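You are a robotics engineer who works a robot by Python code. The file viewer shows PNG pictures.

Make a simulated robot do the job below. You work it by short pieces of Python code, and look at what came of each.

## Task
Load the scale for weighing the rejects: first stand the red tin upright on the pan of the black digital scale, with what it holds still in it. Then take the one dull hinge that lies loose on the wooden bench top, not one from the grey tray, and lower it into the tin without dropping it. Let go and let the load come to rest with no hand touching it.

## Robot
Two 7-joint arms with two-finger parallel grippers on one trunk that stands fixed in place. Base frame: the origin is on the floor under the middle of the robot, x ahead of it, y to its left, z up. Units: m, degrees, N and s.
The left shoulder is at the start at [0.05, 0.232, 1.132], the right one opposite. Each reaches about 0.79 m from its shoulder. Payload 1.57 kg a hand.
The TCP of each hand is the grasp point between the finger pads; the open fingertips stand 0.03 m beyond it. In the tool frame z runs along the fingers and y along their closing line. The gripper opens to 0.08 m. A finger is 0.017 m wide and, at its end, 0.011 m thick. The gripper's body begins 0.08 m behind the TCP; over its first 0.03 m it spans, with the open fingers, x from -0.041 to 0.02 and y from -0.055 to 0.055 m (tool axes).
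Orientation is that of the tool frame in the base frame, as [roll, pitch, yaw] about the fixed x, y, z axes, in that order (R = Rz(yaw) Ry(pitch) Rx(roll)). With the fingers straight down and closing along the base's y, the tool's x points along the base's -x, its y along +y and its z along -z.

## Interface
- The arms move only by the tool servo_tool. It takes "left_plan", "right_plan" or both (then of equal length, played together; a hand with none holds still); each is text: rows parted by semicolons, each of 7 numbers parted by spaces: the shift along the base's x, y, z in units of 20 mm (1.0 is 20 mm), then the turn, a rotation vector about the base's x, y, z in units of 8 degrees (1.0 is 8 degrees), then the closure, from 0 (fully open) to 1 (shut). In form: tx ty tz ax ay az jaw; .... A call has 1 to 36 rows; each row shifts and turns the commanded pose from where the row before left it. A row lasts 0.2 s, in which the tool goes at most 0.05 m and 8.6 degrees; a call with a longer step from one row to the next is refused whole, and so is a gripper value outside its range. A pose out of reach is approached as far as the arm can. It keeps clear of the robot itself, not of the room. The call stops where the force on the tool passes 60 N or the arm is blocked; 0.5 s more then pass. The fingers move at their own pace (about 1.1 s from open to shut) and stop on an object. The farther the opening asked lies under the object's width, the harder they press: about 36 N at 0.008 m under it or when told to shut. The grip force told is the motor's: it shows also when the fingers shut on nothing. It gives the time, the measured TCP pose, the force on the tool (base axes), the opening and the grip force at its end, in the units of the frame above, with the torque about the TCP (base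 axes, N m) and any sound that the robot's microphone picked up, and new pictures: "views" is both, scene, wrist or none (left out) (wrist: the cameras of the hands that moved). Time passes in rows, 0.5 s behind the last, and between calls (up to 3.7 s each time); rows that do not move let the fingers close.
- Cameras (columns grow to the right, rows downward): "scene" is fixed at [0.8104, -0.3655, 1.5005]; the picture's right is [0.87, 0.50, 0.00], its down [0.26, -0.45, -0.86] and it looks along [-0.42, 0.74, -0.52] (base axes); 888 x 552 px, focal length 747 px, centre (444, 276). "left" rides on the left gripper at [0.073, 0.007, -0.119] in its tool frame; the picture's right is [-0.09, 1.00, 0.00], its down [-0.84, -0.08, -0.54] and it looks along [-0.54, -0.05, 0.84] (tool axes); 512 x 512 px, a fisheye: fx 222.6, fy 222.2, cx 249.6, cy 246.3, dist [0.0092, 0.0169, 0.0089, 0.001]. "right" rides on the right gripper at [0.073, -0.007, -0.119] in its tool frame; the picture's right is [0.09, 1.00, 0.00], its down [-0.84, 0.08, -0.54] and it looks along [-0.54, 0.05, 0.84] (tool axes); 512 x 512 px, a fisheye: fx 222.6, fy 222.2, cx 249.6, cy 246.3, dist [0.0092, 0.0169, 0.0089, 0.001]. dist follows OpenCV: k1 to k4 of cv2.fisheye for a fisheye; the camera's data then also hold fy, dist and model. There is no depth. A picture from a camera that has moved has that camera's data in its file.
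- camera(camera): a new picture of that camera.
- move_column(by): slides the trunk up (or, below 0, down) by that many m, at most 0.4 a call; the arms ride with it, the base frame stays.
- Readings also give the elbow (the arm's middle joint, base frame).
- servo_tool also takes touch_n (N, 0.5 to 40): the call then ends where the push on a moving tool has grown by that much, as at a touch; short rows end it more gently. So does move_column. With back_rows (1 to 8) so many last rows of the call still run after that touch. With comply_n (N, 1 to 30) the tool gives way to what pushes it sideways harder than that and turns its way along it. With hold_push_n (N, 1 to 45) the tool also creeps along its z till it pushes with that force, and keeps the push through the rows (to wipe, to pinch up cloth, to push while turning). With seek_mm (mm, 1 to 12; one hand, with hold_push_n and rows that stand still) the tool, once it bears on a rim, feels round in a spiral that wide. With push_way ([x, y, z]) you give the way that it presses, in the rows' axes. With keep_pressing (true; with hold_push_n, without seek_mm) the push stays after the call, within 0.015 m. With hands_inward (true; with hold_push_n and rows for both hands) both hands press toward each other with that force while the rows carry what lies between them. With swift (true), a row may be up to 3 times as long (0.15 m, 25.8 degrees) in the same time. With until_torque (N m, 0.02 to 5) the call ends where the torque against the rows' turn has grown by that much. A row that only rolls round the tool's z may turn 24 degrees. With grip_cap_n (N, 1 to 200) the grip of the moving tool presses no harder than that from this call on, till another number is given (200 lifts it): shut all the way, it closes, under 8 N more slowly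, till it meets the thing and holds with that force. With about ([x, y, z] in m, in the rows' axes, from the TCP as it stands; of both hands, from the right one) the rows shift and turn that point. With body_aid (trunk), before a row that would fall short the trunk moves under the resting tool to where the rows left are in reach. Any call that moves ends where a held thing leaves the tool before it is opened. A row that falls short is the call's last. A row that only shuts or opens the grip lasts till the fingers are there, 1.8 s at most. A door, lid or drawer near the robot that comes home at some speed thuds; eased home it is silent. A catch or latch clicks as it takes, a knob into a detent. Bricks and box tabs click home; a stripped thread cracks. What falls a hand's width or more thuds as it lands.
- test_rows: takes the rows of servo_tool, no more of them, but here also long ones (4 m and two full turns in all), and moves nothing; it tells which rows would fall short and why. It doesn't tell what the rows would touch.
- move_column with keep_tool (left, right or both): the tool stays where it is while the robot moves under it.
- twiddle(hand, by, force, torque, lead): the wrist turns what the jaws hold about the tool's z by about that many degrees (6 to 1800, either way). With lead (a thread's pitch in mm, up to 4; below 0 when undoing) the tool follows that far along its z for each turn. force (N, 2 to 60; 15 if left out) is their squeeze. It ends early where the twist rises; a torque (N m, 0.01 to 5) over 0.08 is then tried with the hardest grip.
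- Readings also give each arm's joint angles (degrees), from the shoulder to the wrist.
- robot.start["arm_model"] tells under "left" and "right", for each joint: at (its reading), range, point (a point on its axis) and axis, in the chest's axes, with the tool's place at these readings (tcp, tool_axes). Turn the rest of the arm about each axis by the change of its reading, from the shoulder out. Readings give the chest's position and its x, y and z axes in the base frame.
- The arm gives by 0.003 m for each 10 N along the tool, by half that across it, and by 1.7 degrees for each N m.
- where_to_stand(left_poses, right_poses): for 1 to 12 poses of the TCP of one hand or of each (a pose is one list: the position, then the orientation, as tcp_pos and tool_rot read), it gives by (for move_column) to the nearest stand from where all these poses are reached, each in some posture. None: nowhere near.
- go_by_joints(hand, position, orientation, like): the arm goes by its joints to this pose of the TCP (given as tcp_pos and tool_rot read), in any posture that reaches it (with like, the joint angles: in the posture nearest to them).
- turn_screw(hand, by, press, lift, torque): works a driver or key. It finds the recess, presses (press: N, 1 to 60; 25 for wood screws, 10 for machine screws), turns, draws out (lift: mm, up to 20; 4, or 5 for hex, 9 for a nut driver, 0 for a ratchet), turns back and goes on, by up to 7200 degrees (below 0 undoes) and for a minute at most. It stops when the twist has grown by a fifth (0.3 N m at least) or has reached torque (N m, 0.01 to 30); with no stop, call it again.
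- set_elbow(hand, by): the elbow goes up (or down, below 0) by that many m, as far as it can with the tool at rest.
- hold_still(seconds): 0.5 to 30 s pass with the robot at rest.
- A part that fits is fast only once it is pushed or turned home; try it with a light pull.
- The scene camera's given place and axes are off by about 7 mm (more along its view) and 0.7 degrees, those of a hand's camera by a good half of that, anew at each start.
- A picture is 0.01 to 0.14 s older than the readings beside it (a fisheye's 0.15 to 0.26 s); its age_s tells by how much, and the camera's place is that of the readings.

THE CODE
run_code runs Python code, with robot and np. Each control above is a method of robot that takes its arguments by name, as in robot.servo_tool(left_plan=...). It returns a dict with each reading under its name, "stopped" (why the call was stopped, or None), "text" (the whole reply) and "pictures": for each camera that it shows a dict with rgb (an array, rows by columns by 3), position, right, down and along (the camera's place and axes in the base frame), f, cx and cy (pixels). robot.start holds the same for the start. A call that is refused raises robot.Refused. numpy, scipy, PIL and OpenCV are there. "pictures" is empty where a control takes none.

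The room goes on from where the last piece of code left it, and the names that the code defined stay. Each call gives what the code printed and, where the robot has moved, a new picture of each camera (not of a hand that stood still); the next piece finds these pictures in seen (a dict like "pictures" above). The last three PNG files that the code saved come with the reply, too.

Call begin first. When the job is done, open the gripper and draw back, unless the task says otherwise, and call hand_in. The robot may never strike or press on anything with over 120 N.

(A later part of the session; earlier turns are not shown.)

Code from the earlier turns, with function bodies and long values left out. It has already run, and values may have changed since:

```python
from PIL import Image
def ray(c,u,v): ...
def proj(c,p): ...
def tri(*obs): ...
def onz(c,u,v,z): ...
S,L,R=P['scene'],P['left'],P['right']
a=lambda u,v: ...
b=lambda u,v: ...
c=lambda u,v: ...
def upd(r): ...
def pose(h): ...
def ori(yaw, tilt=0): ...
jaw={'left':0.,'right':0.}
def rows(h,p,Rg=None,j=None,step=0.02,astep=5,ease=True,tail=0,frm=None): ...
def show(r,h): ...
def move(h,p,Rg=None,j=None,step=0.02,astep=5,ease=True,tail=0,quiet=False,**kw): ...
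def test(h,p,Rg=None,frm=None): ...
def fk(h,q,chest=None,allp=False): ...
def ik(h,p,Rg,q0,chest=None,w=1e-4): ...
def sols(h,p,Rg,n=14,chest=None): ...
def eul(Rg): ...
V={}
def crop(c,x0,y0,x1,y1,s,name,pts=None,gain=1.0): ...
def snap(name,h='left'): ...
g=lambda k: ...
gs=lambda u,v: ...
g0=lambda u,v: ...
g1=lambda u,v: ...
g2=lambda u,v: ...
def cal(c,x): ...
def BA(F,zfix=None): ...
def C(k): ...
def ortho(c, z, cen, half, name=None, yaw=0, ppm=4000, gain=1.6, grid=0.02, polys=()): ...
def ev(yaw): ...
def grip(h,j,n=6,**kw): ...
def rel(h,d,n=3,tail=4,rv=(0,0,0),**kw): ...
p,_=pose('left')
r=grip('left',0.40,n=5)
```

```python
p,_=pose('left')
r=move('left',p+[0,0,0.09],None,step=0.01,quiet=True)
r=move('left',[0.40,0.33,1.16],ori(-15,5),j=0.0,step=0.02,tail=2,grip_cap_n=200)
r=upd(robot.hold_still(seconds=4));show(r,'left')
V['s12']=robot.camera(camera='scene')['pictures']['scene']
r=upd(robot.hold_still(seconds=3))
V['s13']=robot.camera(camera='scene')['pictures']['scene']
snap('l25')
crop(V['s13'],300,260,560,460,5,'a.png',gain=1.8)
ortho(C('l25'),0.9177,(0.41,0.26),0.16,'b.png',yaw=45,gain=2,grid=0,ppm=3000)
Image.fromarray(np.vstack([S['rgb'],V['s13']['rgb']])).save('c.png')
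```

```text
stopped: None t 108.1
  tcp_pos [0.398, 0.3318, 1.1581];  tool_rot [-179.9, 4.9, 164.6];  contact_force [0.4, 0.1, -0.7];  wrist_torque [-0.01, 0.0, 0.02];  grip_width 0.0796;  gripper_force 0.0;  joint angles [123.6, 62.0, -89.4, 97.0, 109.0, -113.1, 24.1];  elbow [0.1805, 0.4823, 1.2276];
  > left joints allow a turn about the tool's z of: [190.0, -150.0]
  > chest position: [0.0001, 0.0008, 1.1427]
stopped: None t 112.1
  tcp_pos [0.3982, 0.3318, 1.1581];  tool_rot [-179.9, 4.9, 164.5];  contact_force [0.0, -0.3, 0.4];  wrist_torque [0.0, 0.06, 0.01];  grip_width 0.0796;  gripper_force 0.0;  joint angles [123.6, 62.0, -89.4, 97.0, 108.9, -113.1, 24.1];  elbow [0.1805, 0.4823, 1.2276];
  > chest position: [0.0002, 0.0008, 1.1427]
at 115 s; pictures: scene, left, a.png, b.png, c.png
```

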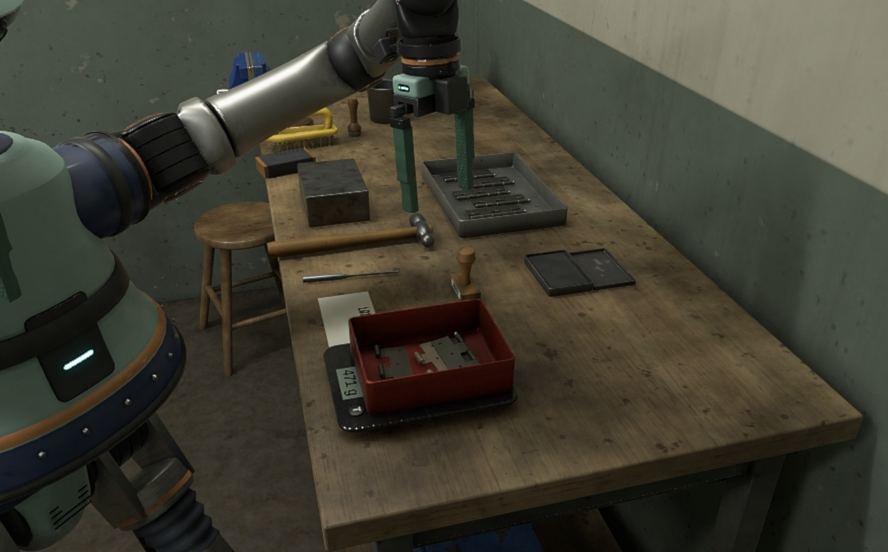

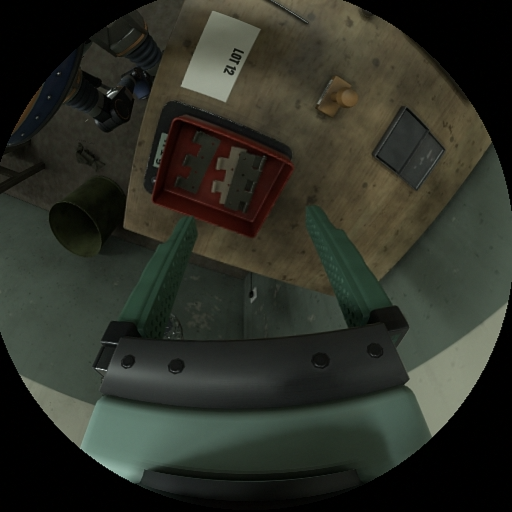

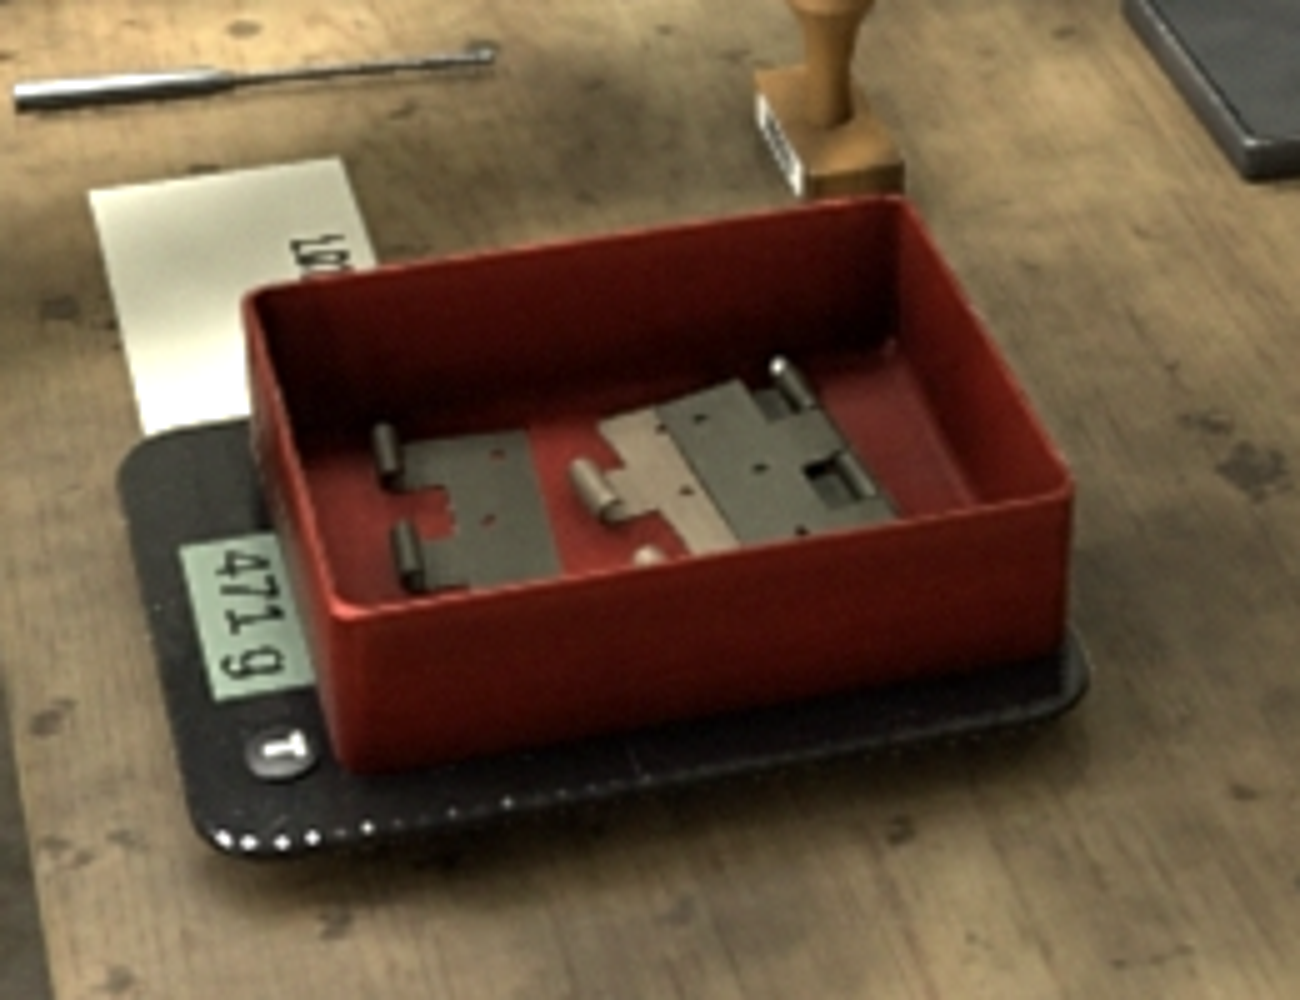

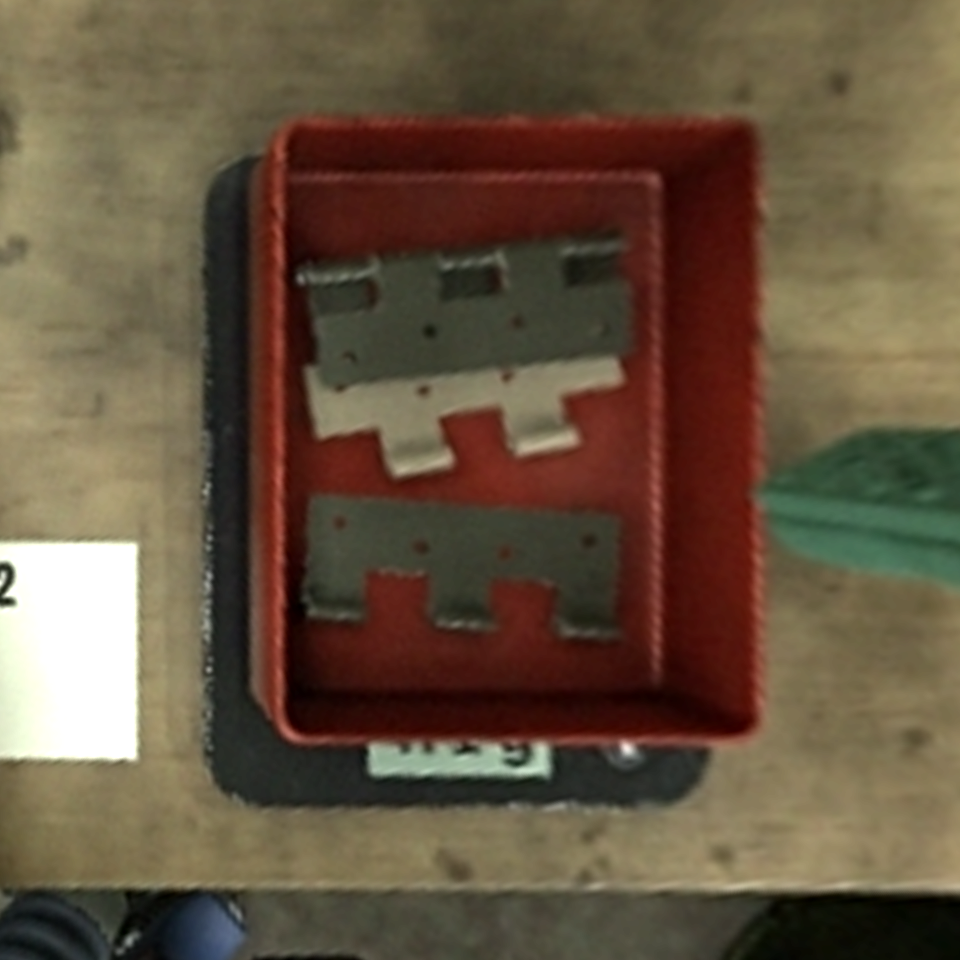

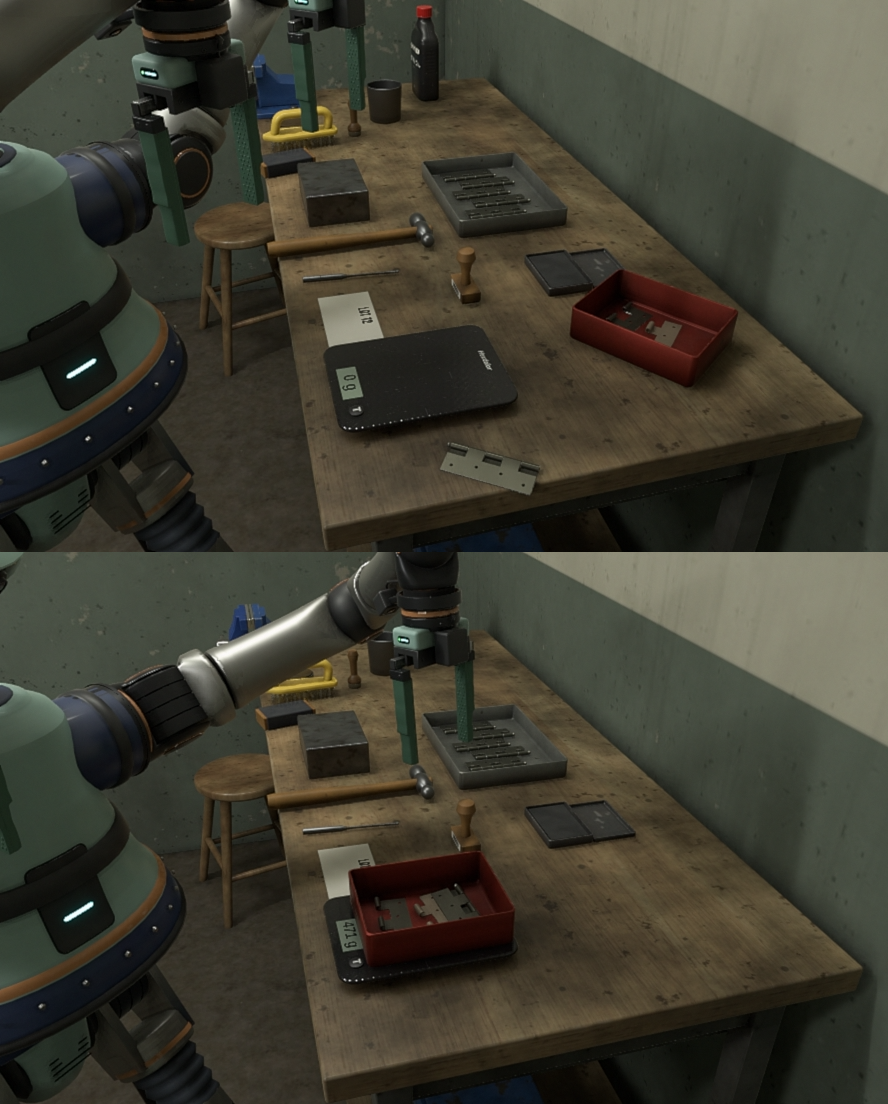

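Request:
hand_in()

```text
Handed in.
```

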